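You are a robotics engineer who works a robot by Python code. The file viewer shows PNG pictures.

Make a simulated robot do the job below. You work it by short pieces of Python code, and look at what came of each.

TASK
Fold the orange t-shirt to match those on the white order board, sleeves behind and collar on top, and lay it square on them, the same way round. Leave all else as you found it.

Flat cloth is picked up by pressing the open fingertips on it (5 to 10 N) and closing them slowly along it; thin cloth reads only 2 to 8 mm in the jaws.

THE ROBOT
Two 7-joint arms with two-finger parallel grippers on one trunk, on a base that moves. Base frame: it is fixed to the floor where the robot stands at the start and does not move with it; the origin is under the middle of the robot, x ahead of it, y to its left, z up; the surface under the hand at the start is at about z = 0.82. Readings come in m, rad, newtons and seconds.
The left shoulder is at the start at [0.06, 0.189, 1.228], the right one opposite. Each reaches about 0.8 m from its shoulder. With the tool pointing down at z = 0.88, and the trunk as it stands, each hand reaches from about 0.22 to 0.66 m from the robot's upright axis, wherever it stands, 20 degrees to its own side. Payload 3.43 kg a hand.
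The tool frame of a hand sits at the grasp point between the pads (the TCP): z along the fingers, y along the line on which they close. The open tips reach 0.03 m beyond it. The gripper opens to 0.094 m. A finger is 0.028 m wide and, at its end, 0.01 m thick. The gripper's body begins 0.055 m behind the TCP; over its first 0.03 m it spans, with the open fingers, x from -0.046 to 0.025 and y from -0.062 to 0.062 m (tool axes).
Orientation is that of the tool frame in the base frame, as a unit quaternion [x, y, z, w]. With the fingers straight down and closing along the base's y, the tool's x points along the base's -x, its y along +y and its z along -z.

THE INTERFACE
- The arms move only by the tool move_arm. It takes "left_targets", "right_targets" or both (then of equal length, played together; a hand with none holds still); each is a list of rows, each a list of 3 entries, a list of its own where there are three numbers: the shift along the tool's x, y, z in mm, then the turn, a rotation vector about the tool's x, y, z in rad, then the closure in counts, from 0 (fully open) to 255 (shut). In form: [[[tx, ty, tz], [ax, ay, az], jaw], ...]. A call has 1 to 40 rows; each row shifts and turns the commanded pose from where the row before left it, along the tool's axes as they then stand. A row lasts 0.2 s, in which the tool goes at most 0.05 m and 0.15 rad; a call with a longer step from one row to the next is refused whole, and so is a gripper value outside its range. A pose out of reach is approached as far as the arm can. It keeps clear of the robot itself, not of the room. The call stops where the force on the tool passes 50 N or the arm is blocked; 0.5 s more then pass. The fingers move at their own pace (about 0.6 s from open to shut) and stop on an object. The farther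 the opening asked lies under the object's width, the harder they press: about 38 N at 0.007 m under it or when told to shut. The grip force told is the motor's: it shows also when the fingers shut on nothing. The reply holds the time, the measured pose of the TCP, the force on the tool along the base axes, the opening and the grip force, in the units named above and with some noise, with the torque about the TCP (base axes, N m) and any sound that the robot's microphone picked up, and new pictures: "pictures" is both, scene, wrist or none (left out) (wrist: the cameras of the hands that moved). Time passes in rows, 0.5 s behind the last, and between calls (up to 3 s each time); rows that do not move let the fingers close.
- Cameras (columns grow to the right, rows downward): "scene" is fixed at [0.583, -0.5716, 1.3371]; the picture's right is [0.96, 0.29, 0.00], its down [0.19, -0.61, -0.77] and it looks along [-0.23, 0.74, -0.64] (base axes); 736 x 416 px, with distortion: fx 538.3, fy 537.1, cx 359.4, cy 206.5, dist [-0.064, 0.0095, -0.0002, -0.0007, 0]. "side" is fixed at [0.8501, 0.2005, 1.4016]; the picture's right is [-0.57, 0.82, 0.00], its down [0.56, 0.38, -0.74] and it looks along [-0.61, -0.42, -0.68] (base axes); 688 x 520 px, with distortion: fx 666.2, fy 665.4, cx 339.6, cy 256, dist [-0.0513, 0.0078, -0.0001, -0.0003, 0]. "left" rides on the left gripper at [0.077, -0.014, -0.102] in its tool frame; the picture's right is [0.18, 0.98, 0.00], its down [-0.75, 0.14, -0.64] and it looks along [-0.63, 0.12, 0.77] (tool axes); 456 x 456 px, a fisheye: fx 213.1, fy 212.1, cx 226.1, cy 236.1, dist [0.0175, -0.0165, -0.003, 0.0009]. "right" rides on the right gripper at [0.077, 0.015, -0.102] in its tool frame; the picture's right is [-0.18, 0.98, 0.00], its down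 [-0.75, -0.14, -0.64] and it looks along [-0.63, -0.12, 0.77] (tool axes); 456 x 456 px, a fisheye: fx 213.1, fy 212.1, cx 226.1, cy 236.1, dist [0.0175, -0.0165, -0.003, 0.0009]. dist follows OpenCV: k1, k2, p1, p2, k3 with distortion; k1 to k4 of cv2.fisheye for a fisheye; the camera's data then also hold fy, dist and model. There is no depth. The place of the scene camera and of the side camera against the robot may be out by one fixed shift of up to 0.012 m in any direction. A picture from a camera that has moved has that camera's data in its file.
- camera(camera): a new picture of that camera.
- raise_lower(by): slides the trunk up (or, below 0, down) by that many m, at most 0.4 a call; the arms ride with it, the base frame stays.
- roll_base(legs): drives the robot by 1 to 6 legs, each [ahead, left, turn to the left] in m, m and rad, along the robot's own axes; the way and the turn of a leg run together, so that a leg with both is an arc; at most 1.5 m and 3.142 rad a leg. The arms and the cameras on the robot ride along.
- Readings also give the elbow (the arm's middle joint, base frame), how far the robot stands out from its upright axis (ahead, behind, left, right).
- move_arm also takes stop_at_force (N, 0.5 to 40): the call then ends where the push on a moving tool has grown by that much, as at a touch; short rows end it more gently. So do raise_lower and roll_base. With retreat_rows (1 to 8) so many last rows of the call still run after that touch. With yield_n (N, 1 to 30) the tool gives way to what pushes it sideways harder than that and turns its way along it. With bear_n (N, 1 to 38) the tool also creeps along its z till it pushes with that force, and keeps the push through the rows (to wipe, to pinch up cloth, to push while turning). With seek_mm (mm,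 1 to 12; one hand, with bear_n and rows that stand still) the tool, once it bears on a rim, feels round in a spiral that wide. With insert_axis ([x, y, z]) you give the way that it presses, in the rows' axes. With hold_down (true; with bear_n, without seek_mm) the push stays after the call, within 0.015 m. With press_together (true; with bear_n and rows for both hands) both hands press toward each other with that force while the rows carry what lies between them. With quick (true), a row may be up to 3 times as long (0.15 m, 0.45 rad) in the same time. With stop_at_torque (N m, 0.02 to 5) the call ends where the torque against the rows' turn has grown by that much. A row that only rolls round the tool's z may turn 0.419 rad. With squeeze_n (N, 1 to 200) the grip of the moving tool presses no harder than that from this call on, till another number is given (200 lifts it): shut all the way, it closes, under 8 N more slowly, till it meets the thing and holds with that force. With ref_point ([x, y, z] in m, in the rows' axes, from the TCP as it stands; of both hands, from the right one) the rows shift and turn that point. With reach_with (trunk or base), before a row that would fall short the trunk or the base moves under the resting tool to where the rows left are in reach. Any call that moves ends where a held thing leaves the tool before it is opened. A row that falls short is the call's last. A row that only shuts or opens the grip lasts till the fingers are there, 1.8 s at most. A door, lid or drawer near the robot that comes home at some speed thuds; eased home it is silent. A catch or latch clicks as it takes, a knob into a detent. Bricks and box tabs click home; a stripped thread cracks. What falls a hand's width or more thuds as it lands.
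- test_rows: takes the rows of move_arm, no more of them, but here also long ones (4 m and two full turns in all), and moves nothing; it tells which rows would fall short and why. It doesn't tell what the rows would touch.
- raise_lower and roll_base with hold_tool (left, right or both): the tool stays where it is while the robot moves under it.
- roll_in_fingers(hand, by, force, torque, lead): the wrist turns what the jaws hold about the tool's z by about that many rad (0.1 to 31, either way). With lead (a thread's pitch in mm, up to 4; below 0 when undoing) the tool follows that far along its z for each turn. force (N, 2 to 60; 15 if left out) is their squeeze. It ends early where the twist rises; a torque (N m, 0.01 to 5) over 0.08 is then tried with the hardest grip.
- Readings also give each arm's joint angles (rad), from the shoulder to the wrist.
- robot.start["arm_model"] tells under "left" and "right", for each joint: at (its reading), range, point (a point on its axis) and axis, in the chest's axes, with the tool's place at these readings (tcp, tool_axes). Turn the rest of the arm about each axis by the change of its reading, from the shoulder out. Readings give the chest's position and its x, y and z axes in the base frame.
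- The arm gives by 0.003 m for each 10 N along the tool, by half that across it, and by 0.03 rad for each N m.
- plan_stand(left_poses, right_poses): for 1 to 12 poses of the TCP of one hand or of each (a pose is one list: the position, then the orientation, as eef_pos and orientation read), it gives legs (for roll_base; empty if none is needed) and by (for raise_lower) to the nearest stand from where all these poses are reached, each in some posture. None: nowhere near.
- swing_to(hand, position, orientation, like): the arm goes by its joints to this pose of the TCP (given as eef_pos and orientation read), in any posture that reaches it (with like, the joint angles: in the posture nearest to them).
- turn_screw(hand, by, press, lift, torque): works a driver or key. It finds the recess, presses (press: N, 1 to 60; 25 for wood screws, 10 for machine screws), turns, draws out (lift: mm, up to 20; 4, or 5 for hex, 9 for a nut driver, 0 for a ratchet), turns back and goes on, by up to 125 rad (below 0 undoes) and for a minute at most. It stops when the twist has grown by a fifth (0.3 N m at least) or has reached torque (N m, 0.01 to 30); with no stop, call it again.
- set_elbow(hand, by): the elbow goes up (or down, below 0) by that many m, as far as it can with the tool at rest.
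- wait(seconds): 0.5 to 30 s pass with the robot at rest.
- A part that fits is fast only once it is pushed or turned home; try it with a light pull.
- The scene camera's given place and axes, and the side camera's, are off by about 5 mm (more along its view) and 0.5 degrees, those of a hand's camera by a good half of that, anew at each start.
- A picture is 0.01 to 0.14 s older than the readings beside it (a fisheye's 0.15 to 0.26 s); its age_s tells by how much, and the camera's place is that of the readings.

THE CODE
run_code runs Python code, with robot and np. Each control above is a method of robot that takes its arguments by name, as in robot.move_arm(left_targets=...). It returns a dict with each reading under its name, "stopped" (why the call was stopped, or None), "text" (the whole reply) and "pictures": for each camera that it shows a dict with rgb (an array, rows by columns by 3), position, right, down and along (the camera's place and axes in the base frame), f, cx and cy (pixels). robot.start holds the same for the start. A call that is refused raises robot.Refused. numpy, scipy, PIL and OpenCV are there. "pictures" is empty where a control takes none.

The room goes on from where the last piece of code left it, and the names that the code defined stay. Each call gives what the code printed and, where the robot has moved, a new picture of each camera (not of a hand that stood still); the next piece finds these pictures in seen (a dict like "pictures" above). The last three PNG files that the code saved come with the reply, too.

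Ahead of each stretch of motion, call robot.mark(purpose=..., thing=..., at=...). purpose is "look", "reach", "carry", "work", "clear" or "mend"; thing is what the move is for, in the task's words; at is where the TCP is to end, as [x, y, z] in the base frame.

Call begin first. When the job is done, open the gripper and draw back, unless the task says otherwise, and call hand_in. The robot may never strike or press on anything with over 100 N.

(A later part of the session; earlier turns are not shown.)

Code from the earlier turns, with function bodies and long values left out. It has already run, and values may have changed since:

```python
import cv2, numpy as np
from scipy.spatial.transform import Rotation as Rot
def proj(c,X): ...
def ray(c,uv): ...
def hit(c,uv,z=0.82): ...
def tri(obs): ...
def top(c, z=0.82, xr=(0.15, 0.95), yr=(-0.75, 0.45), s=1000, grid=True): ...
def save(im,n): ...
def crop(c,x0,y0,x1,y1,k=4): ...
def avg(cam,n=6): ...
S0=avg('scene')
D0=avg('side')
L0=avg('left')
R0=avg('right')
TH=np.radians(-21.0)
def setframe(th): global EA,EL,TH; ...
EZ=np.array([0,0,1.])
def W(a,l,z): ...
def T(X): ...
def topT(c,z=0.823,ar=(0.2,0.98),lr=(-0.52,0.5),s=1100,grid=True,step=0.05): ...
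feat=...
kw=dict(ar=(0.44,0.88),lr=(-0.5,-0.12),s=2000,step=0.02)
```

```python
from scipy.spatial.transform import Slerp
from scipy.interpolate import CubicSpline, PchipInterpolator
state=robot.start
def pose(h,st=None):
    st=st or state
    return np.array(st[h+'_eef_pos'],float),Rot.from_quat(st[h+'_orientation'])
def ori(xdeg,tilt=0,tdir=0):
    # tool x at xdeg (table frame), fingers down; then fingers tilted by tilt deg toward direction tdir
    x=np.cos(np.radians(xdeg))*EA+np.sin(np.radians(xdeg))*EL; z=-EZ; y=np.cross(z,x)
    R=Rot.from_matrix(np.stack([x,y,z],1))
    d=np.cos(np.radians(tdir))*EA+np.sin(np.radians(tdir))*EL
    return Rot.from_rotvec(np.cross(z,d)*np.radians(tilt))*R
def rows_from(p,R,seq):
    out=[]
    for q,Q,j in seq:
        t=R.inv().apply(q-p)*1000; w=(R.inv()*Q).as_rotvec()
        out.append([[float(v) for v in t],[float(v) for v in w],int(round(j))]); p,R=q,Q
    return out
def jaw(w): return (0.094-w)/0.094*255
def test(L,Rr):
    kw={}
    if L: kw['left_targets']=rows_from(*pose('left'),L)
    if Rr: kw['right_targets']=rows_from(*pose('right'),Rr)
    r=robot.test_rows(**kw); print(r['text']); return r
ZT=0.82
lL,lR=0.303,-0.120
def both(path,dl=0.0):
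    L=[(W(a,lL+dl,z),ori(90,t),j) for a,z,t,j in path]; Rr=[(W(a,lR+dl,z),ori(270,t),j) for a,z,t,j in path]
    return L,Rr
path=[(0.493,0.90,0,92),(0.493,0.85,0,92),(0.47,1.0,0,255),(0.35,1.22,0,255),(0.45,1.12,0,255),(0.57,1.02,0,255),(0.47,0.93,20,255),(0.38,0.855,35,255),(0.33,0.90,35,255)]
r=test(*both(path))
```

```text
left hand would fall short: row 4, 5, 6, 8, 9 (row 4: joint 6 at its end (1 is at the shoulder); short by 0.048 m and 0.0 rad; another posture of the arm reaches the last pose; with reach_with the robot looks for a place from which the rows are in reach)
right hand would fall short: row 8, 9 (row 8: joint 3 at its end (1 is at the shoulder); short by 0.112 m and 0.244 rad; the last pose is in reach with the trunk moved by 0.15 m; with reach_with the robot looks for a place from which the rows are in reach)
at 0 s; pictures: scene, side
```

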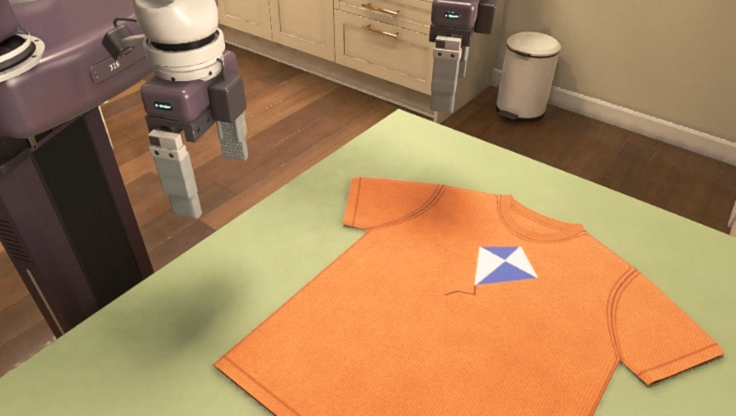

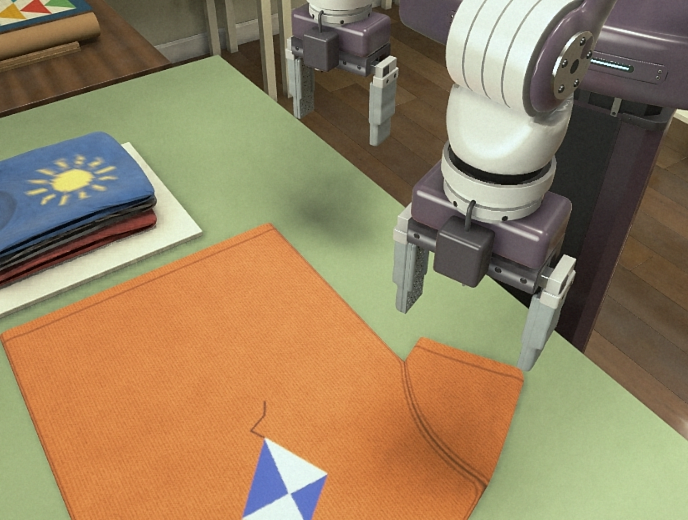

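```python
from scipy.optimize import least_squares
AM=robot.start['arm_model']
def rm(ax,th):
    K=np.array([[0,-ax[2],ax[1]],[ax[2],0,-ax[0]],[-ax[1],ax[0],0]]); return np.eye(3)+np.sin(th)*K+(1-np.cos(th))*K@K
AMn={h:dict(at=np.array(m['at']),pt=np.array(m['point']),ax=np.array(m['axis'])/np.linalg.norm(m['axis'],axis=1)[:,None],rg=np.array(m['range']),tcp=np.array(m['tcp']),R=np.array(m['tool_axes']).T) for h,m in AM.items()}
def fk(h,q,full=False):
    m=AMn[h]; R=np.eye(3); t=np.zeros(3); pts=[];axs=[]
    for i in range(7):
        pts.append(R@m['pt'][i]+t); axs.append(R@m['ax'][i])
        Ri=rm(m['ax'][i],q[i]-m['at'][i]); ti=m['pt'][i]-Ri@m['pt'][i]
        t=R@ti+t; R=R@Ri
    p=R@m['tcp']+t; Q=R@m['R']
    return (p,Q,np.array(pts),np.array(axs)) if full else (p,Q)
def ik(h,p,Q,q0,margin=0.05,it=80):
    m=AMn[h]; q=q0.copy(); lo=m['rg'][:,0]+margin; hi=m['rg'][:,1]-margin
    for k in range(it):
        pp,QQ,pts,axs=fk(h,q,True)
        e=np.r_[p-pp,0.3*Rot.from_matrix(Q@QQ.T).as_rotvec()]
        if np.linalg.norm(e)<5e-4: break
        J=np.vstack([np.cross(axs,pp-pts).T,0.3*axs.T])
        free=np.ones(7,bool)
        for _ in range(3):
            Jf=J*free; dq=Jf.T@np.linalg.solve(Jf@Jf.T+1e-4*np.eye(6),e)
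            blk=((q<=lo+1e-6)&(dq<0))|((q>=hi-1e-6)&(dq>0))
            if not (blk&free).any(): break
            free&=~blk
        dq*=min(1,0.2/max(np.abs(dq).max(),1e-9)); q=np.clip(q+dq,lo,hi)
    return q,np.linalg.norm(e)
def chest(ba,bl,hd,dz):
    return W(ba,bl,1.2276+dz),Rot.from_euler('z',TH+np.radians(hd)).as_matrix()
def chk(h,seq,stand,q0=None,verbose=False):
    c,C=chest(*stand); q=AMn[h]['at'].copy() if q0 is None else q0.copy(); es=[];qs=[]
    for p,R,j in seq:
        q,e=ik(h,C.T@(p-c),C.T@R.as_matrix(),q); es.append(e);qs.append(q)
        if verbose: print(h,T(p).round(3),q.round(2),round(e,4))
    return np.array(es),np.array(qs)
path=[(0.493,0.90,0,92),(0.493,0.85,0,92),(0.47,1.0,10,255),(0.38,1.22,25,255),(0.48,1.12,25,255),(0.59,1.02,25,255),(0.49,0.93,30,255),(0.40,0.855,35,255),(0.35,0.90,35,255)]
L,Rr=both(path)
for st in [(0,0,21,0),(0,0,21,0.1),(0,0,21,0.15),(0,0,0,0),(0,0,0,0.1),(0,0.09,0,0),(0,0.09,0,0.08),(0,0.09,0,0.15),(-0.03,0.09,0,0.08)]:
    print(st,chk('left',L,st)[0].round(3),chk('right',Rr,st)[0].round(3))
chk('left',L,(0,0.09,0,0.08),verbose=True);
```

```text
(0, 0, 21, 0) [0.    0.    0.    0.    0.    0.    0.    0.047 0.064] [0.    0.    0.    0.006 0.    0.    0.001 0.017 0.01 ]
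(0, 0, 21, 0.1) [0.    0.    0.    0.    0.    0.    0.    0.047 0.081] [0.    0.    0.    0.    0.    0.    0.01  0.018 0.02 ]
(0, 0, 21, 0.15) [0.    0.015 0.    0.01  0.006 0.    0.045 0.109 0.143] [0. 0. 0. 0. 0. 0. 0. 0. 0.]
(0, 0, 0, 0) [0.    0.    0.    0.    0.    0.    0.003 0.083 0.093] [0.    0.    0.    0.    0.    0.    0.    0.001 0.   ]
(0, 0, 0, 0.1) [0.    0.    0.    0.    0.    0.    0.015 0.082 0.127] [0.    0.    0.    0.    0.    0.    0.    0.002 0.002]
(0, 0.09, 0, 0) [0. 0. 0. 0. 0. 0. 0. 0. 0.] [0. 0. 0. 0. 0. 0. 0. 0. 0.]
(0, 0.09, 0, 0.08) [0. 0. 0. 0. 0. 0. 0. 0. 0.] [0. 0. 0. 0. 0. 0. 0. 0. 0.]
(0, 0.09, 0, 0.15) [0.    0.    0.    0.    0.    0.    0.017 0.    0.   ] [0.    0.    0.    0.    0.    0.    0.017 0.    0.   ]
(-0.03, 0.09, 0, 0.08) [0. 0. 0. 0. 0. 0. 0. 0. 0.] [0.    0.    0.    0.    0.    0.    0.002 0.    0.   ]
left [0.493 0.303 0.9  ] [ 0.05  1.22  0.22  1.35 -0.    0.35 -1.62] 0.0001
left [0.493 0.303 0.85 ] [ 0.06  1.39  0.21  1.21 -0.    0.33 -1.62] 0.0
left [0.47  0.303 1.   ] [ 0.06  0.8   0.33  1.74  0.11  0.09 -1.74] 0.0002
left [0.38  0.303 1.22 ] [ 0.1  -0.14  0.42  2.26  0.24  0.18 -1.9 ] 0.0001
left [0.48  0.303 1.12 ] [ 0.07  0.17  0.79  1.68  0.45  0.07 -2.08] 0.0
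left [0.59  0.303 1.02 ] [ 0.05  0.87  0.41  1.35  0.29  0.08 -1.91] 0.0002
left [0.49  0.303 0.93 ] [ 0.07  0.47  1.58  0.7  -0.26 -0.14 -1.38] 0.0
left [0.4   0.303 0.855] [ 0.11  0.72  1.59  0.86 -0.1  -0.64 -1.58] 0.0
left [0.35  0.303 0.9  ] [ 0.14  0.48  1.61  1.25 -0.11 -0.8  -1.61] 0.0004
at 0 s; pictures: none, as the robot has not moved
```

```python
def leg_to(a,l,hd):
    x,y,h=state['robot x, y, heading']; tgt=W(a,l,0)[:2]-np.array([x,y]); th=TH+np.radians(hd)-h
    ang=-(h+th/2); c,s=np.cos(ang),np.sin(ang); k=1 if abs(th)<1e-4 else (th/2)/np.sin(th/2)
    return [float(k*(c*tgt[0]-s*tgt[1])),float(k*(s*tgt[0]+c*tgt[1])),float(th)]
def show(r):
    global state
    state=r
    print('t',r['time'],'stopped',r['stopped'])
    for h in ('left','right'):
        p,R=pose(h); M=R.as_matrix()
        print(h,T(p).round(4),'x',T(M[:,0]).round(2),'z',T(M[:,2]).round(3),'F',T(r[h+'_wrist_force']).round(1),'w',r[h+'_grip_width'],'gf',r[h+'_grip_force'],'q',np.round(r[h+'_joint angles'],2))
    x,y,hd=r['robot x, y, heading']; print('base',T([x,y,0])[:2].round(4),round(np.degrees(hd-TH),2),'chest z',r['chest position'][2])
    ex=[l for l in r['text'].split('\n') if not l.startswith(('left_','right_','time','trunk','robot x','stands','chest'))]
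    print(ex)
robot.mark(purpose='reach',thing='orange t-shirt',at=[float(v) for v in W(0.49,lL,0.85)])
lg=leg_to(0,0.09,0);print(lg)
show(robot.roll_base(legs=[lg]))
L,Rr=both(path); r=test(L,Rr)
```

```text
[0.01877026539406732, 0.0884469341554232, -0.3695191429188092]
t 1.7 stopped None
left [0.5162 0.1754 1.0434] x [-1. -0. -0.] z [ 0.004 -0.001 -1.   ] F [0.1 0.3 0.4] w 0.0941 gf 0.0 q [-0.22  0.76  0.08  1.54  0.    0.75  0.22]
right [ 0.3116 -0.0846  1.0322] x [-1.   -0.   -0.01] z [ 0.008  0.001 -1.   ] F [0.1 0.  0.1] w 0.0941 gf 0.0 q [-0.07 -0.01  0.72  2.11 -0.    0.31  0.07]
base [0.0037 0.0897] 0.03 chest z 1.2277
[]
left hand would fall short: row 8, 9 (row 8: joint 3, 7 at its end (1 is at the shoulder); short by 0.119 m and 0.087 rad; another posture of the arm reaches the last pose; with reach_with the robot looks for a place from which the rows are in reach)
right hand would fall short: row 7, 8, 9 (row 7: joint 3 at its end (1 is at the shoulder); short by 0.006 m and 0.0 rad; another posture of the arm reaches the last pose; with reach_with the robot looks for a place from which the rows are in reach)
at 2 s; pictures: scene, right, left, side
```

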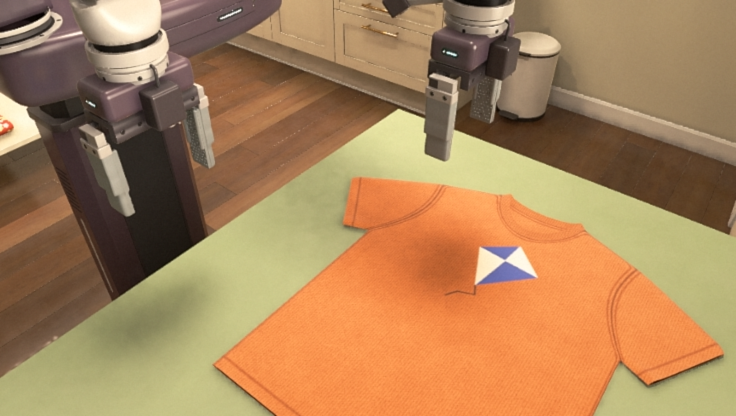

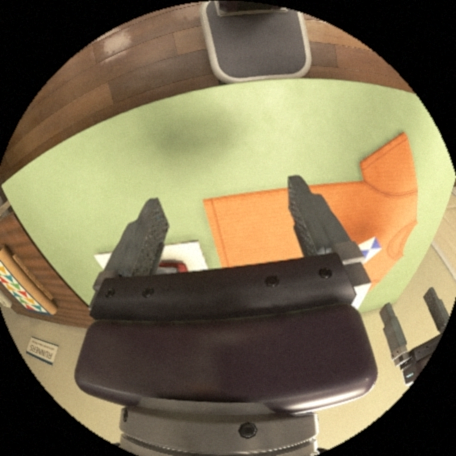

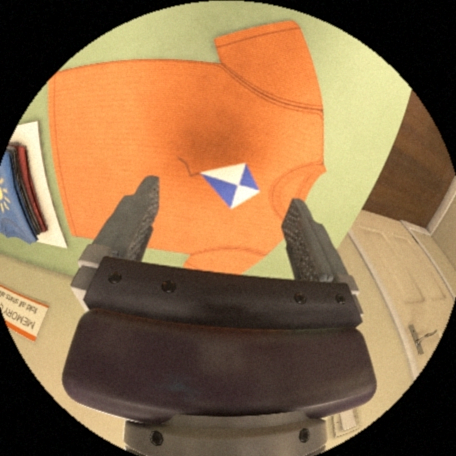

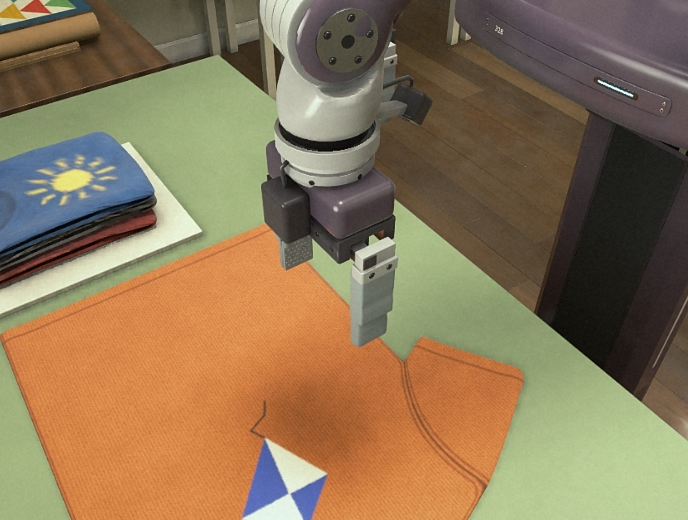

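```python
L1=avg('left');R1=avg('right')
def shoulder(h):
    c=np.array(state['chest position']);C=np.array(state['chest axes']).T
    return c+C@AMn[h]['pt'][1]
def azim(h,p):
    d=T(p)-T(shoulder(h)); return np.degrees(np.arctan2(d[1],d[0]))
def both(path,dl=0.0):
    out=[]
    for h,l,xd in (('left',lL,90),('right',lR,270)):
        s=[]
        for a,z,t,j in path:
            p=W(a,l+dl,z); s.append((p,ori(xd,t,azim(h,p)),j))
        out.append(s)
    return out
for path in ([(0.49,0.90,0,92),(0.49,0.85,0,92),(0.47,1.0,10,255),(0.38,1.22,25,255),(0.48,1.12,25,255),(0.59,1.02,25,255),(0.49,0.93,30,255),(0.40,0.855,35,255),(0.35,0.90,35,255)],
 [(0.49,0.90,0,92),(0.49,0.85,0,92),(0.47,1.0,0,255),(0.38,1.22,10,255),(0.48,1.12,10,255),(0.59,1.02,10,255),(0.49,0.93,20,255),(0.40,0.855,35,255),(0.35,0.90,35,255)],
 [(0.49,0.90,0,92),(0.49,0.85,0,92),(0.47,1.0,25,255),(0.40,1.22,40,255),(0.50,1.12,40,255),(0.61,1.02,40,255),(0.51,0.93,38,255),(0.42,0.855,35,255),(0.37,0.90,35,255)]):
    r=test(*both(path))
save(topT(L1),'a.png');save(topT(R1),'b.png')
```

```text
every row is in reach
every row is in reach
every row is in reach
at 2 s; pictures: scene, side, a.png, b.png
```

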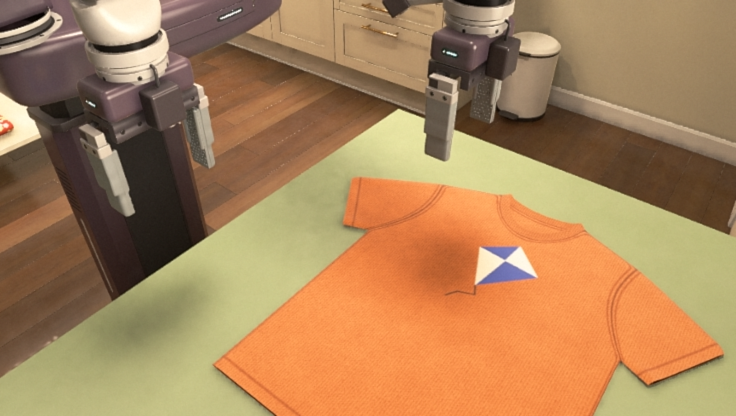

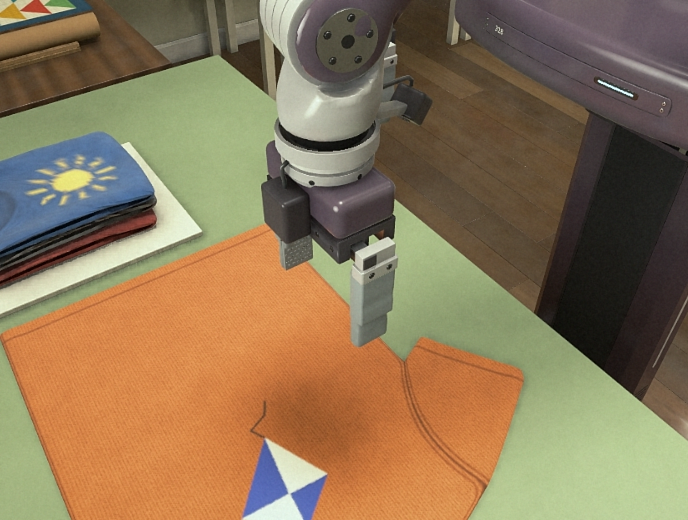

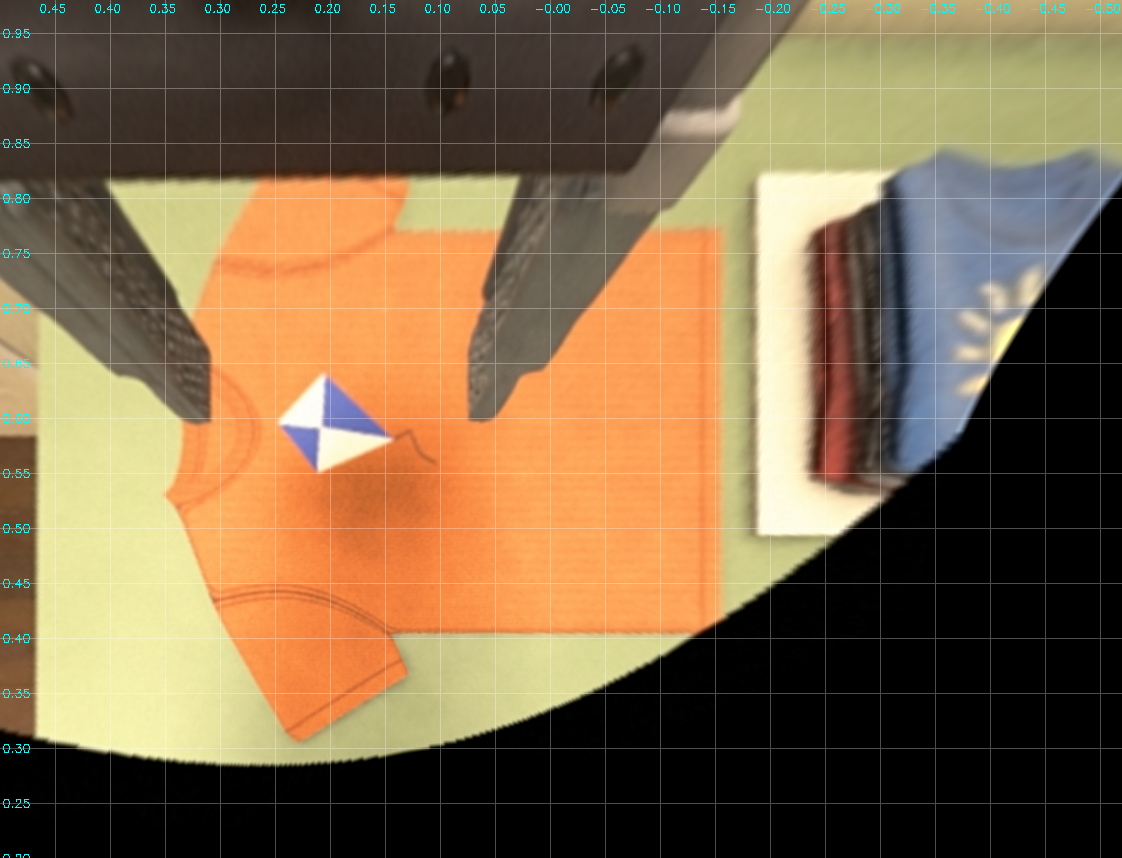

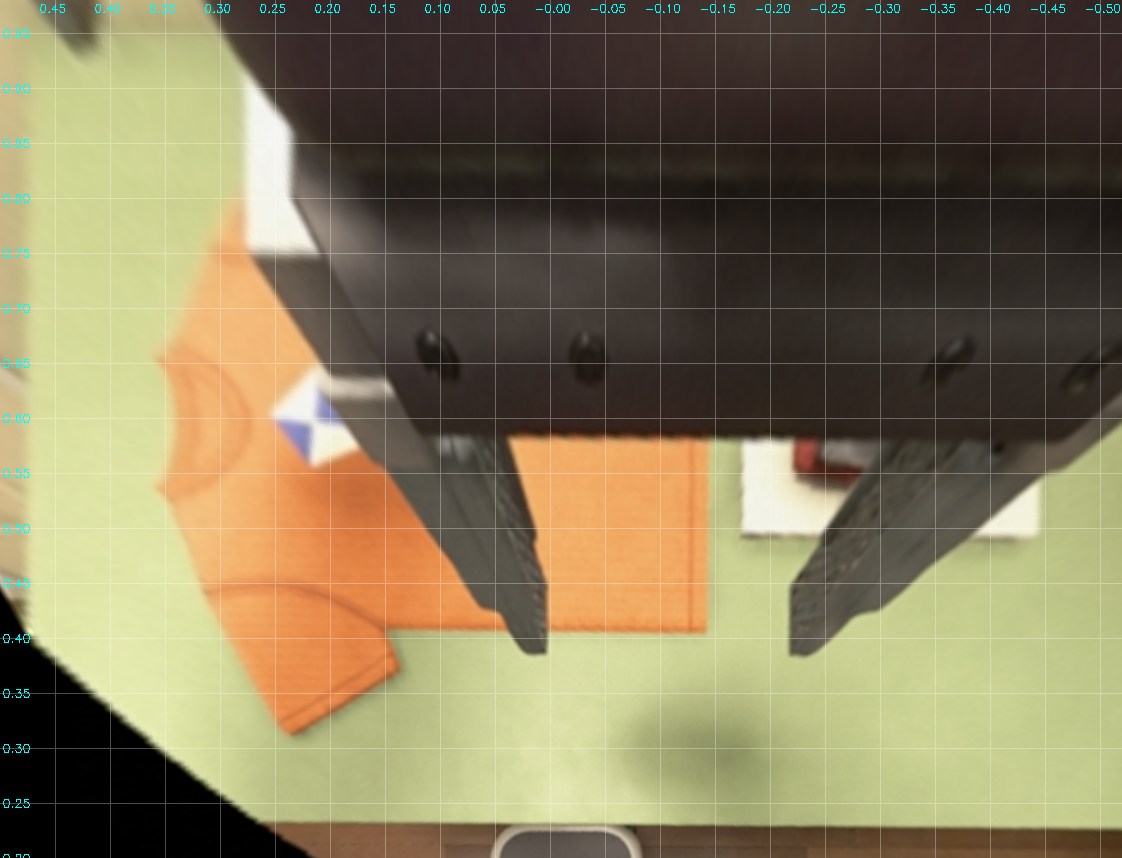

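```python
def ease(n,r=0.25):
    t=(np.arange(n)+0.5)/n; v=np.minimum(1,np.minimum(t/r,(1-t)/r)*0.8+0.2); s=np.cumsum(v); return s/s[-1]
def line(h,p1,R1,j0,j1,n,bump=0.0,st=None):
    p0,R0=pose(h,st); w=(R1*R0.inv()).as_rotvec()
    return [(p0+(p1-p0)*s+EZ*bump*4*s*(1-s),Rot.from_rotvec(w*s)*R0,j0+(j1-j0)*s) for s in ease(n)]
def go(L=None,Rr=None,dry=False,**kw):
    k={}
    if L: k['left_targets']=rows_from(*pose('left'),L)
    if Rr: k['right_targets']=rows_from(*pose('right'),Rr)
    for n,rows in k.items():
        print(n,len(rows),'max step',max(np.linalg.norm(r[0]) for r in rows).round(1),max(np.linalg.norm(r[1]) for r in rows).round(3))
    if dry:
        print(robot.test_rows(**k)['text']); return
    r=robot.move_arm(**k,**kw); show(r); return r
def mark(purpose,p,thing='orange t-shirt'): robot.mark(purpose=purpose,thing=thing,at=[float(v) for v in p])
lL,lR=0.302,-0.122
aG=0.490
J0=jaw(0.062)
L=line('left',W(aG,lL,0.878),ori(90),0,J0,18,0.02);Rr=line('right',W(aG,lR,0.878),ori(270),0,J0,18,0.02)
go(L,Rr,dry=True)
mark('reach',W(aG,lL,0.852))
go(L,Rr)
```

```text
left_targets 18 max step 17.4 0.109
right_targets 18 max step 18.9 0.109
every row is in reach
left_targets 18 max step 17.4 0.109
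right_targets 18 max step 18.9 0.109
t 6.7 stopped None
left [0.4894 0.3032 0.8787] x [-0.  1.  0.] z [-0.001  0.003 -1.   ] F [-1.1  0.4  1.5] w 0.0619 gf 0.1 q [ 0.06  1.01  0.26  1.51 -0.01  0.36 -1.62]
right [ 0.4899 -0.1208  0.8794] x [ 0. -1.  0.] z [ 0.001 -0.003 -1.   ] F [0.5 0.1 0. ] w 0.0619 gf 0.1 q [ 0.05  0.85  0.59  1.27 -0.    0.42 -1.62]
base [0.0037 0.0896] 0.03 chest z 1.2274
["left joints allow a turn about the tool's z of: [1.396, -4.538]", "right joints allow a turn about the tool's z of: [4.538, -1.396]"]
at 7 s; pictures: scene, right, left, side
```

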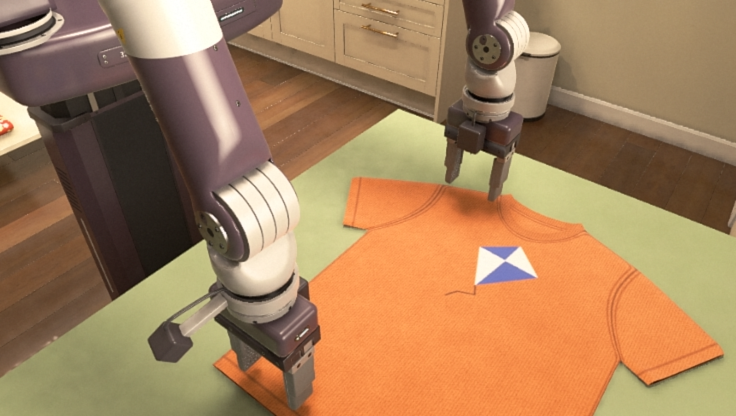

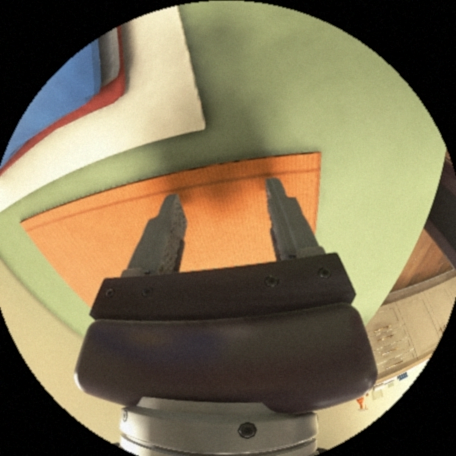

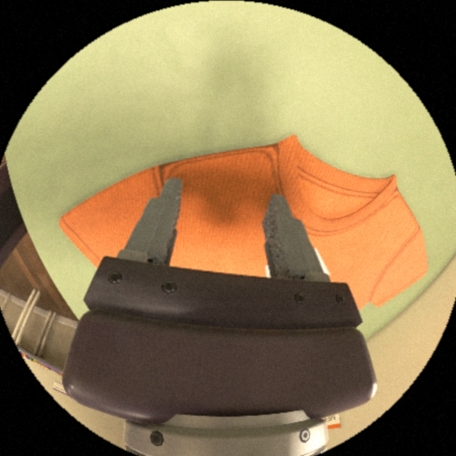

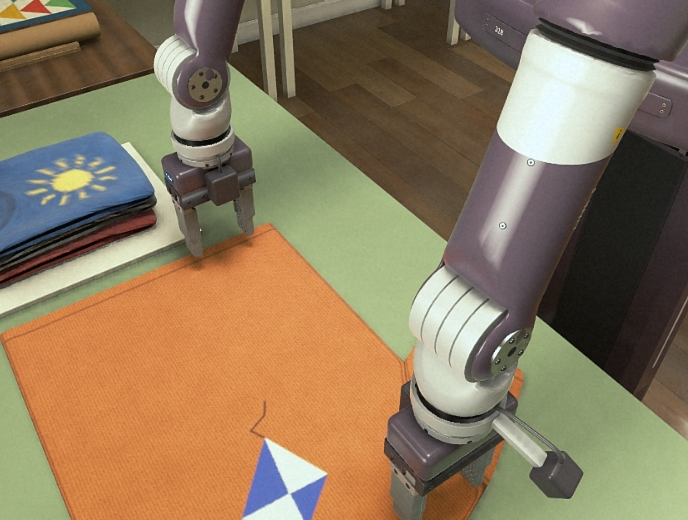

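```python
L2=avg('left',4);R2=avg('right',4)
def box(im,kw,a0,a1,l0,l1,col=(0,0,255)):
    s=kw['s'];f=lambda a,l:(int(round((kw['lr'][1]-l)*s)),int(round((kw['ar'][1]-a)*s)))
    cv2.rectangle(im,f(a0,l0),f(a1,l1),col,1)
ims=[]
for c,l in ((L2,lL),(R2,lR)):
    kw=dict(ar=(0.28,0.8),lr=(l-0.14,l+0.14),s=1800,step=0.02)
    im=topT(c,0.826,**kw)
    for sg in (-1,1): box(im,kw,aG+sg*0.031,aG+sg*0.041,l-0.014,l+0.014)
    ims.append(im)
save(np.hstack(ims),'a.png')
save(crop(R2,100,110,340,270,4),'b.png');save(crop(L2,130,110,410,270,4),'c.png')
```

```text
at 7 s; pictures: a.png, b.png, c.png
```

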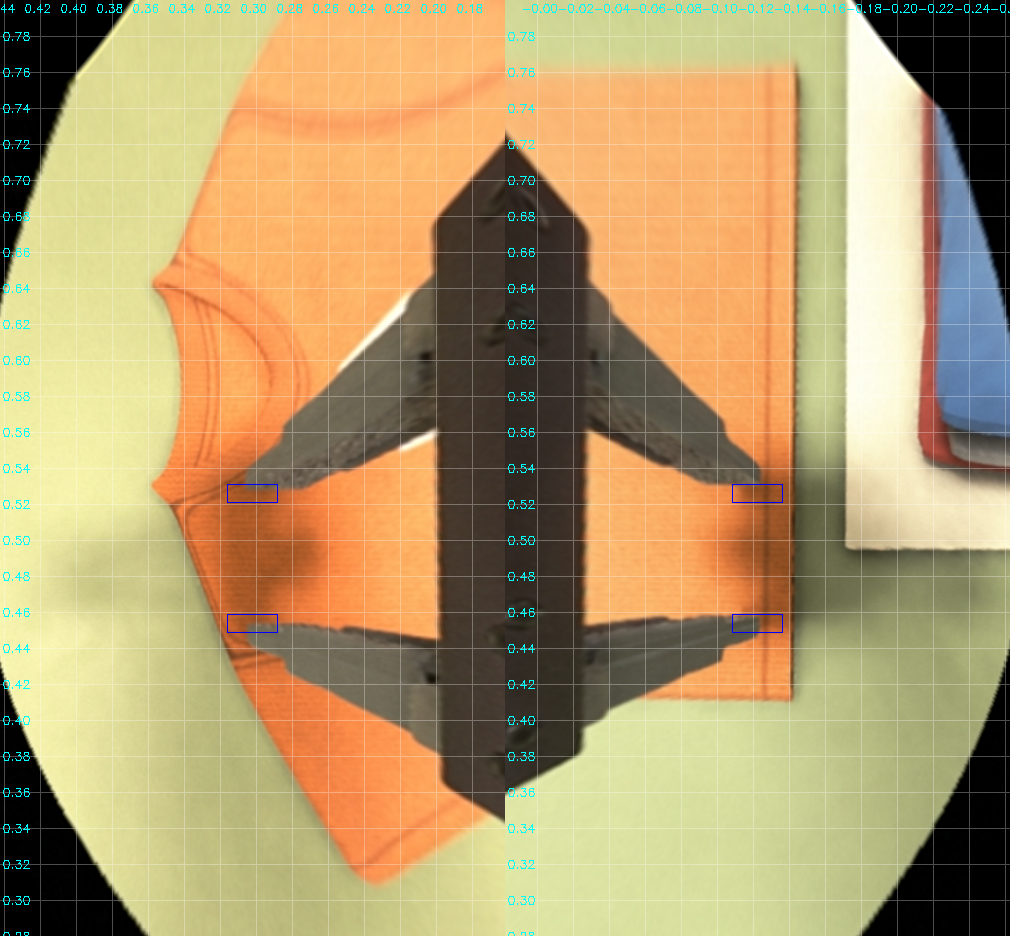

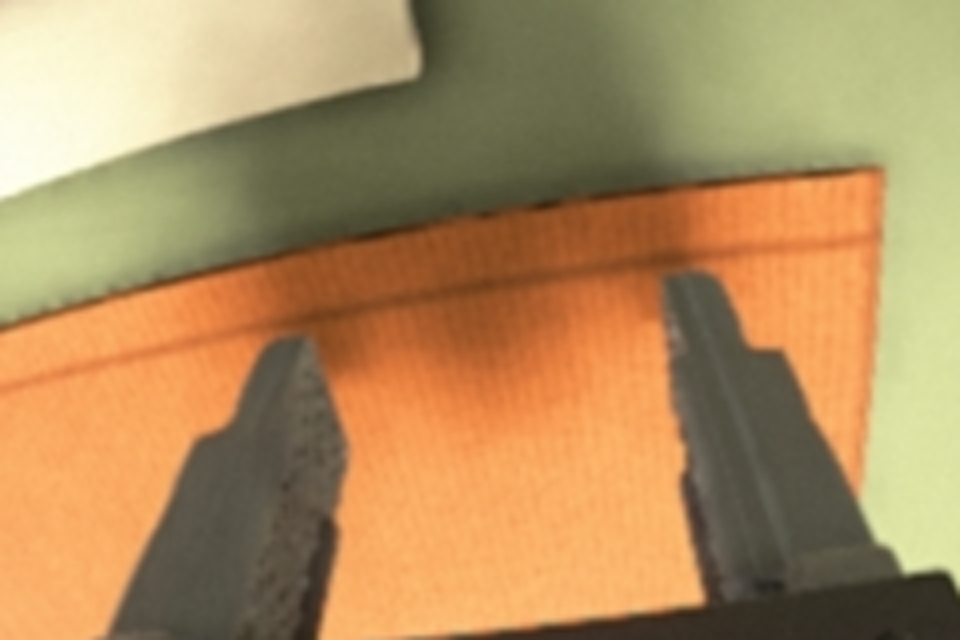

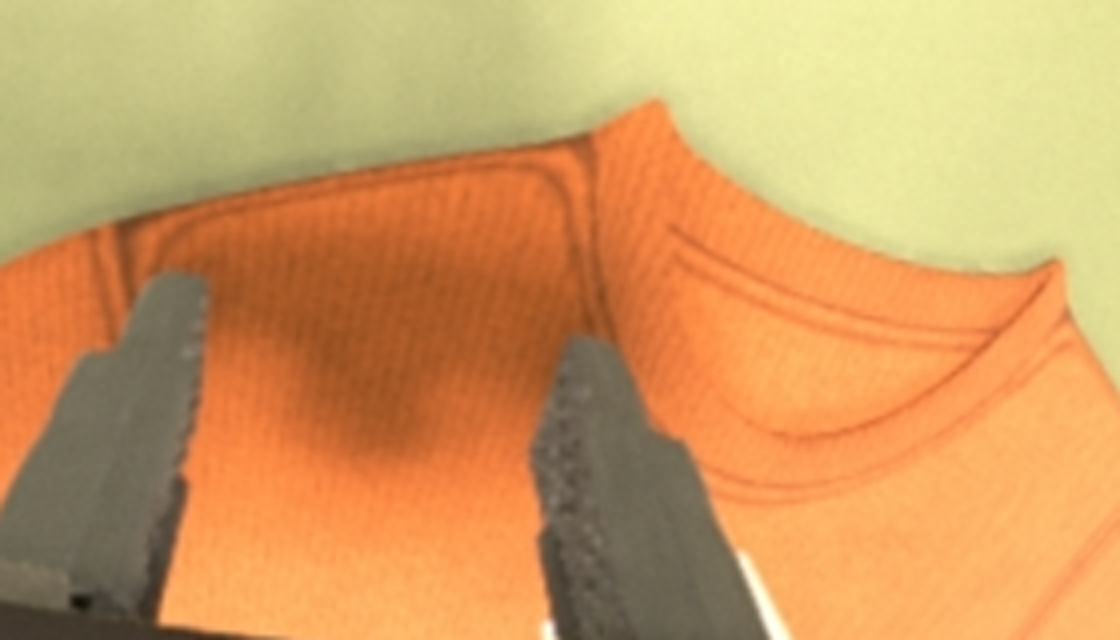

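```python
J=int(round(J0))
L=line('left',W(aG,0.303,0.860),ori(90),J,J,3);Rr=line('right',W(aG,-0.123,0.860),ori(270),J,J,3)
L+= [L[-1]]*6; Rr+=[Rr[-1]]*6
mark('reach',W(aG,0.303,0.852))
r=go(L,Rr,bear_n=7)
```

```text
left_targets 9 max step 7.6 0.002
right_targets 9 max step 7.9 0.001
t 8.7 stopped None
left [0.4897 0.3025 0.8601] x [ 0.01  1.   -0.  ] z [ 0.003 -0.002 -1.   ] F [-0.8  0.7  1.4] w 0.0619 gf 0.0 q [ 0.06  1.06  0.27  1.47  0.01  0.34 -1.65]
right [ 0.4898 -0.1228  0.8545] x [ 0. -1.  0.] z [ 0.005 -0.003 -1.   ] F [-0.1 -0.4  5.8] w 0.0619 gf 0.1 q [ 0.05  0.93  0.59  1.22 -0.01  0.39 -1.62]
base [0.0037 0.0896] 0.03 chest z 1.2275
["left joints allow a turn about the tool's z of: [1.222, -4.538]", "right joints allow a turn about the tool's z of: [4.538, -1.396]"]
at 9 s; pictures: scene, right, left, side
```

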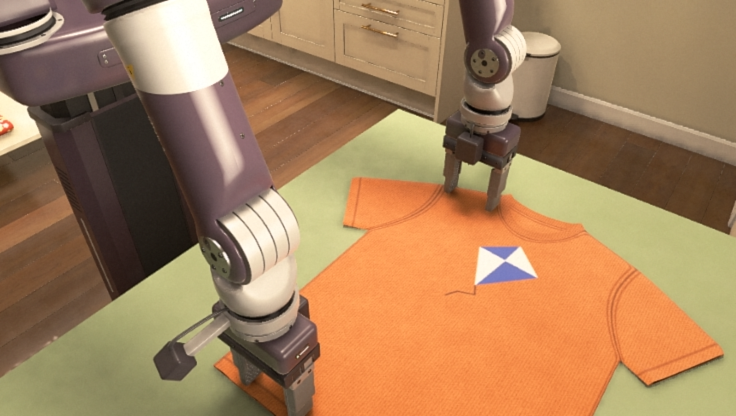

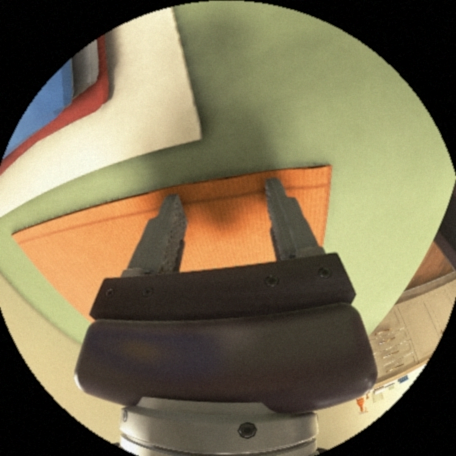

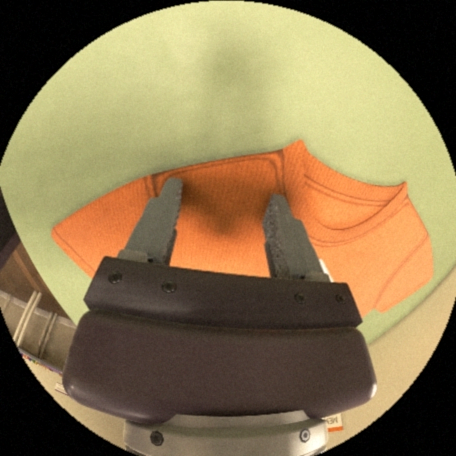

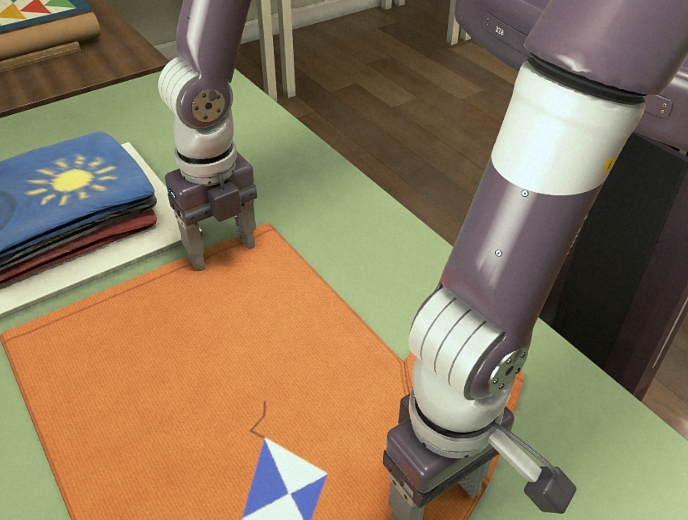

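```python
Z3=[0,0,0]
def pinch_rows(j0,pre=2,n=12): return [[Z3,Z3,int(j0)]]*pre+[[Z3,Z3,int(round(j0+(255-j0)*(i+1)/n))] for i in range(n)]+[[Z3,Z3,255]]*2
mark('reach',pose('right')[0])
r=robot.move_arm(right_targets=pinch_rows(J),bear_n=7.5);show(r)
R3=avg('right',3);D3=avg('side',3)
save(crop(R3,100,110,340,270,4),'a.png');save(crop(D3,120,170,320,310,5),'b.png')
```

```text
t 15.2 stopped None
left [0.4901 0.3029 0.8599] x [ 0.01  1.   -0.  ] z [ 0.003 -0.002 -1.   ] F [-1.   0.5  1.1] w 0.0619 gf 0.1 q [ 0.06  1.06  0.27  1.47  0.01  0.34 -1.65]
right [ 0.4905 -0.1235  0.8543] x [-0. -1.  0.] z [ 0.004 -0.001 -1.   ] F [ 0.5  1.  10.1] w 0.0043 gf 37.7 q [ 0.06  0.93  0.59  1.22  0.    0.39 -1.62]
base [0.0037 0.0896] 0.03 chest z 1.2276
["right joints allow a turn about the tool's z of: [4.538, -1.396]"]
at 15 s; pictures: scene, right, side, a.png, b.png
```

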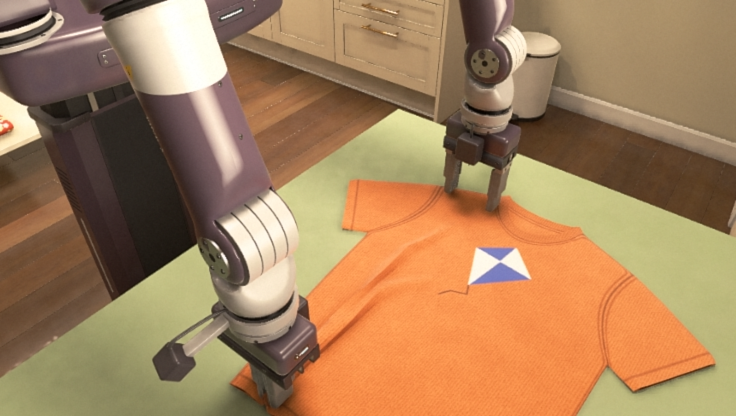

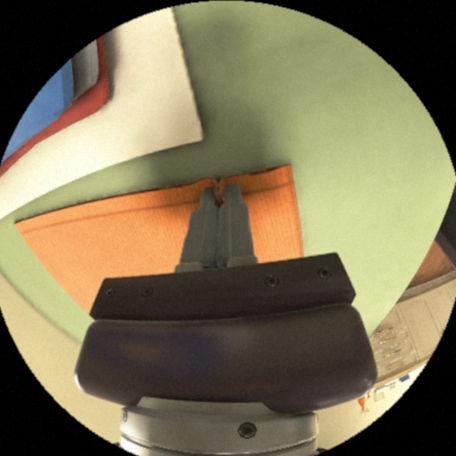

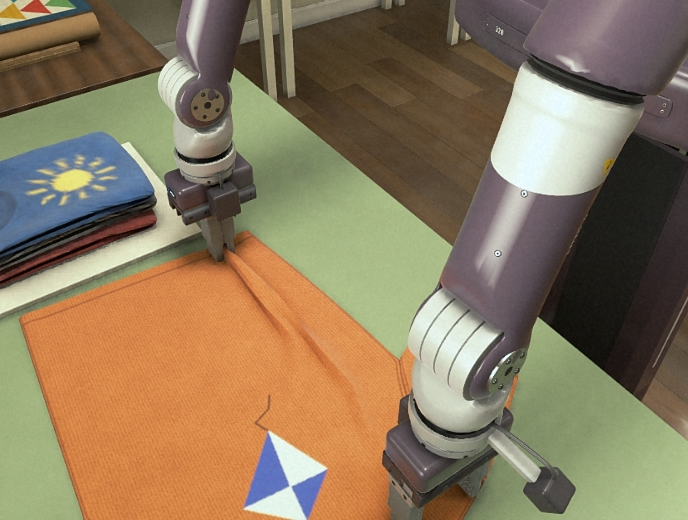

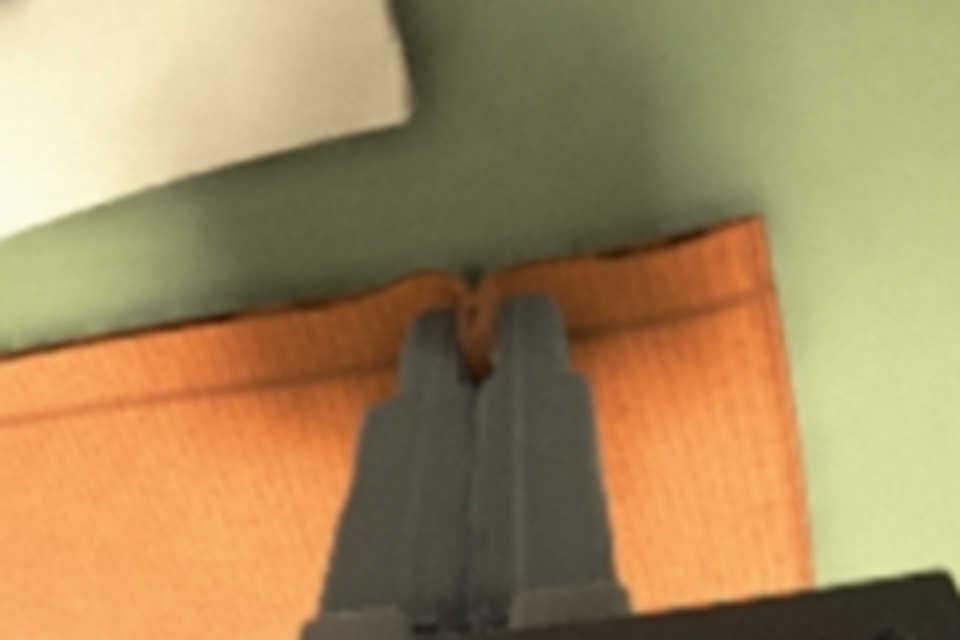

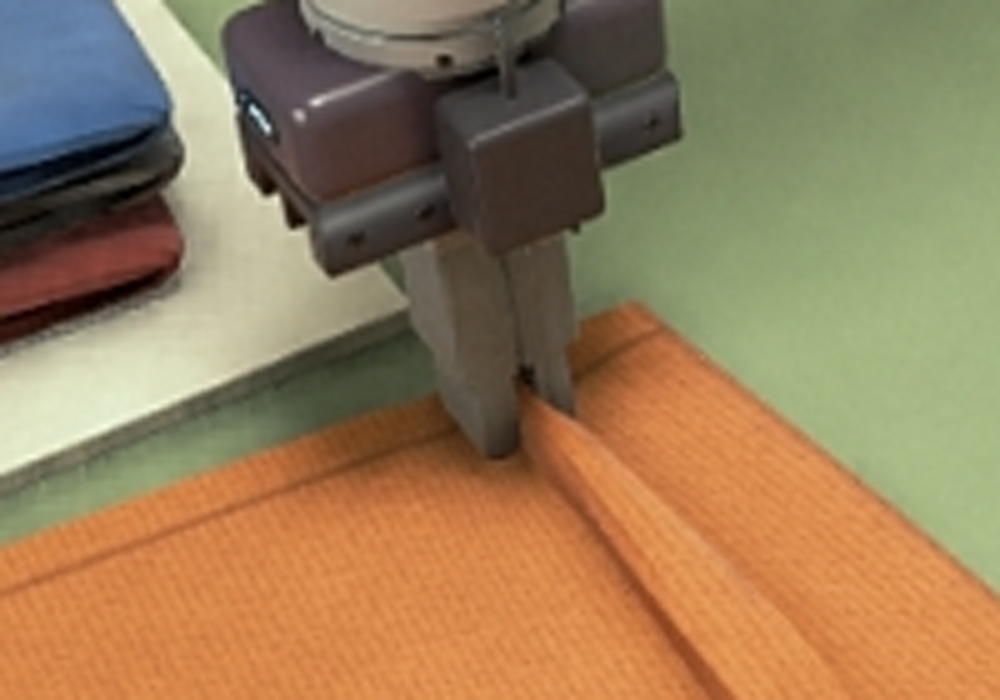

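```python
r=robot.camera(camera='left'); print(r['text'][:900])
L3=avg('left',4);S3=avg('scene',3)
kw=dict(ar=(0.28,0.8),lr=(lL-0.14,lL+0.14),s=1800,step=0.02)
im=topT(L3,0.826,**kw)
for sg in (-1,1): box(im,kw,aG+sg*0.031,aG+sg*0.041,lL-0.014,lL+0.014)
save(im,'a.png');save(topT(D3,0.826),'b.png')
```

```text
taken
at 15 s; pictures: a.png, b.png
```

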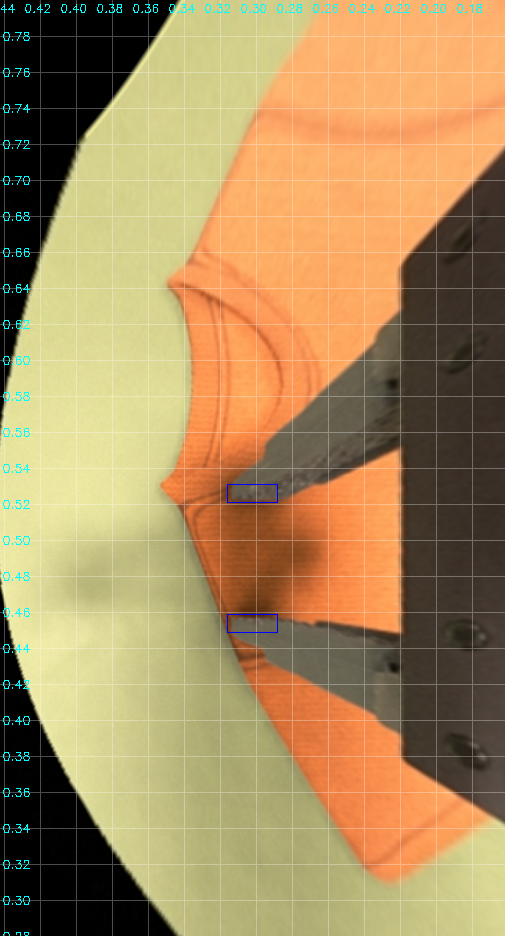

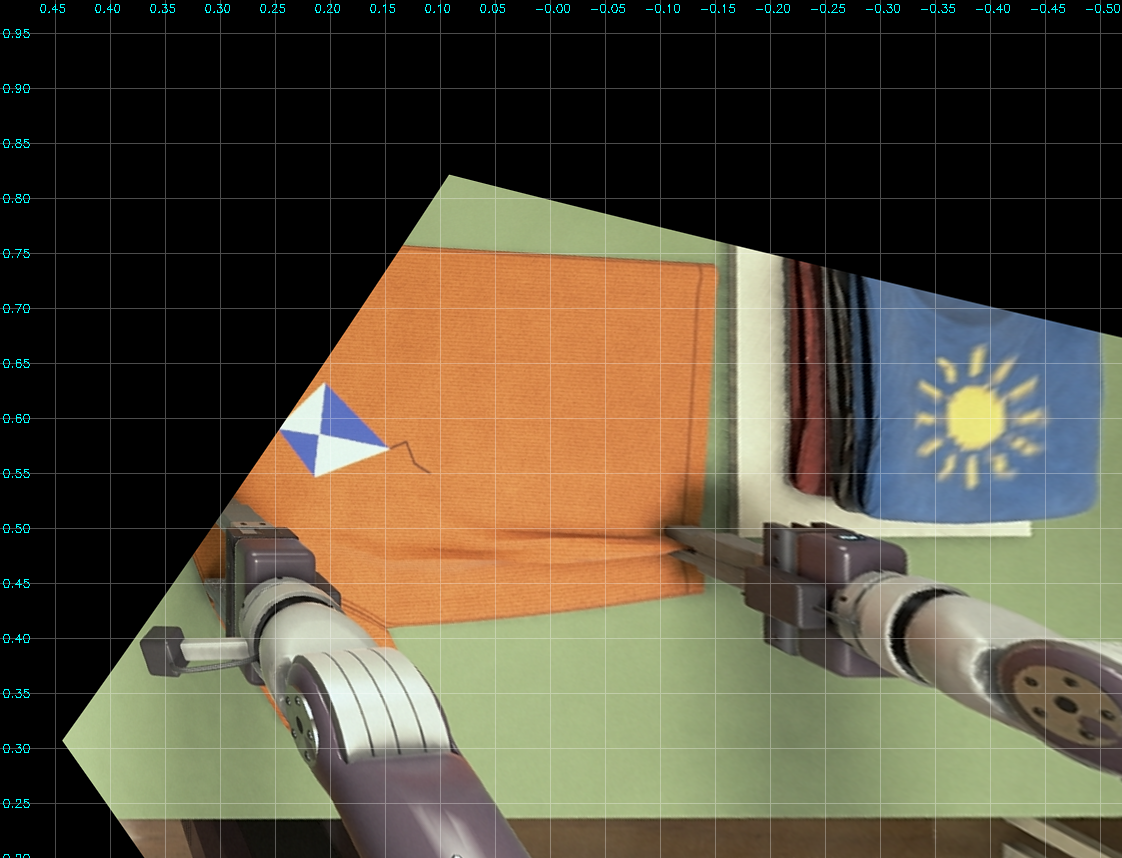

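```python
mark('reach',W(aG,0.302,0.853))
rows=pinch_rows(J,pre=8)
rows[0]=[[-1.0,0,3.0],Z3,J]
r=robot.move_arm(left_targets=rows,bear_n=8);show(r)
L4=avg('left',3);S4=avg('scene',3)
save(crop(L4,130,110,410,270,4),'a.png');save(crop(S4,340,120,600,300,4),'b.png')
```

```text
t 26.8 stopped None
left [0.4908 0.3018 0.8532] x [ 0.  1. -0.] z [ 0.003 -0.002 -1.   ] F [-1.3 -0.5  8.2] w 0.0055 gf 6.0 q [ 0.06  1.09  0.27  1.44  0.01  0.34 -1.64]
right [ 0.4905 -0.1236  0.8543] x [-0.01 -1.   -0.  ] z [ 0.006  0.001 -1.   ] F [1.2 1.3 9.1] w 0.0043 gf 38.2 q [ 0.06  0.93  0.59  1.22  0.    0.39 -1.62]
base [0.0037 0.0896] 0.03 chest z 1.2277
["left joints allow a turn about the tool's z of: [1.222, -4.538]"]
at 27 s; pictures: scene, left, side, a.png, b.png
```

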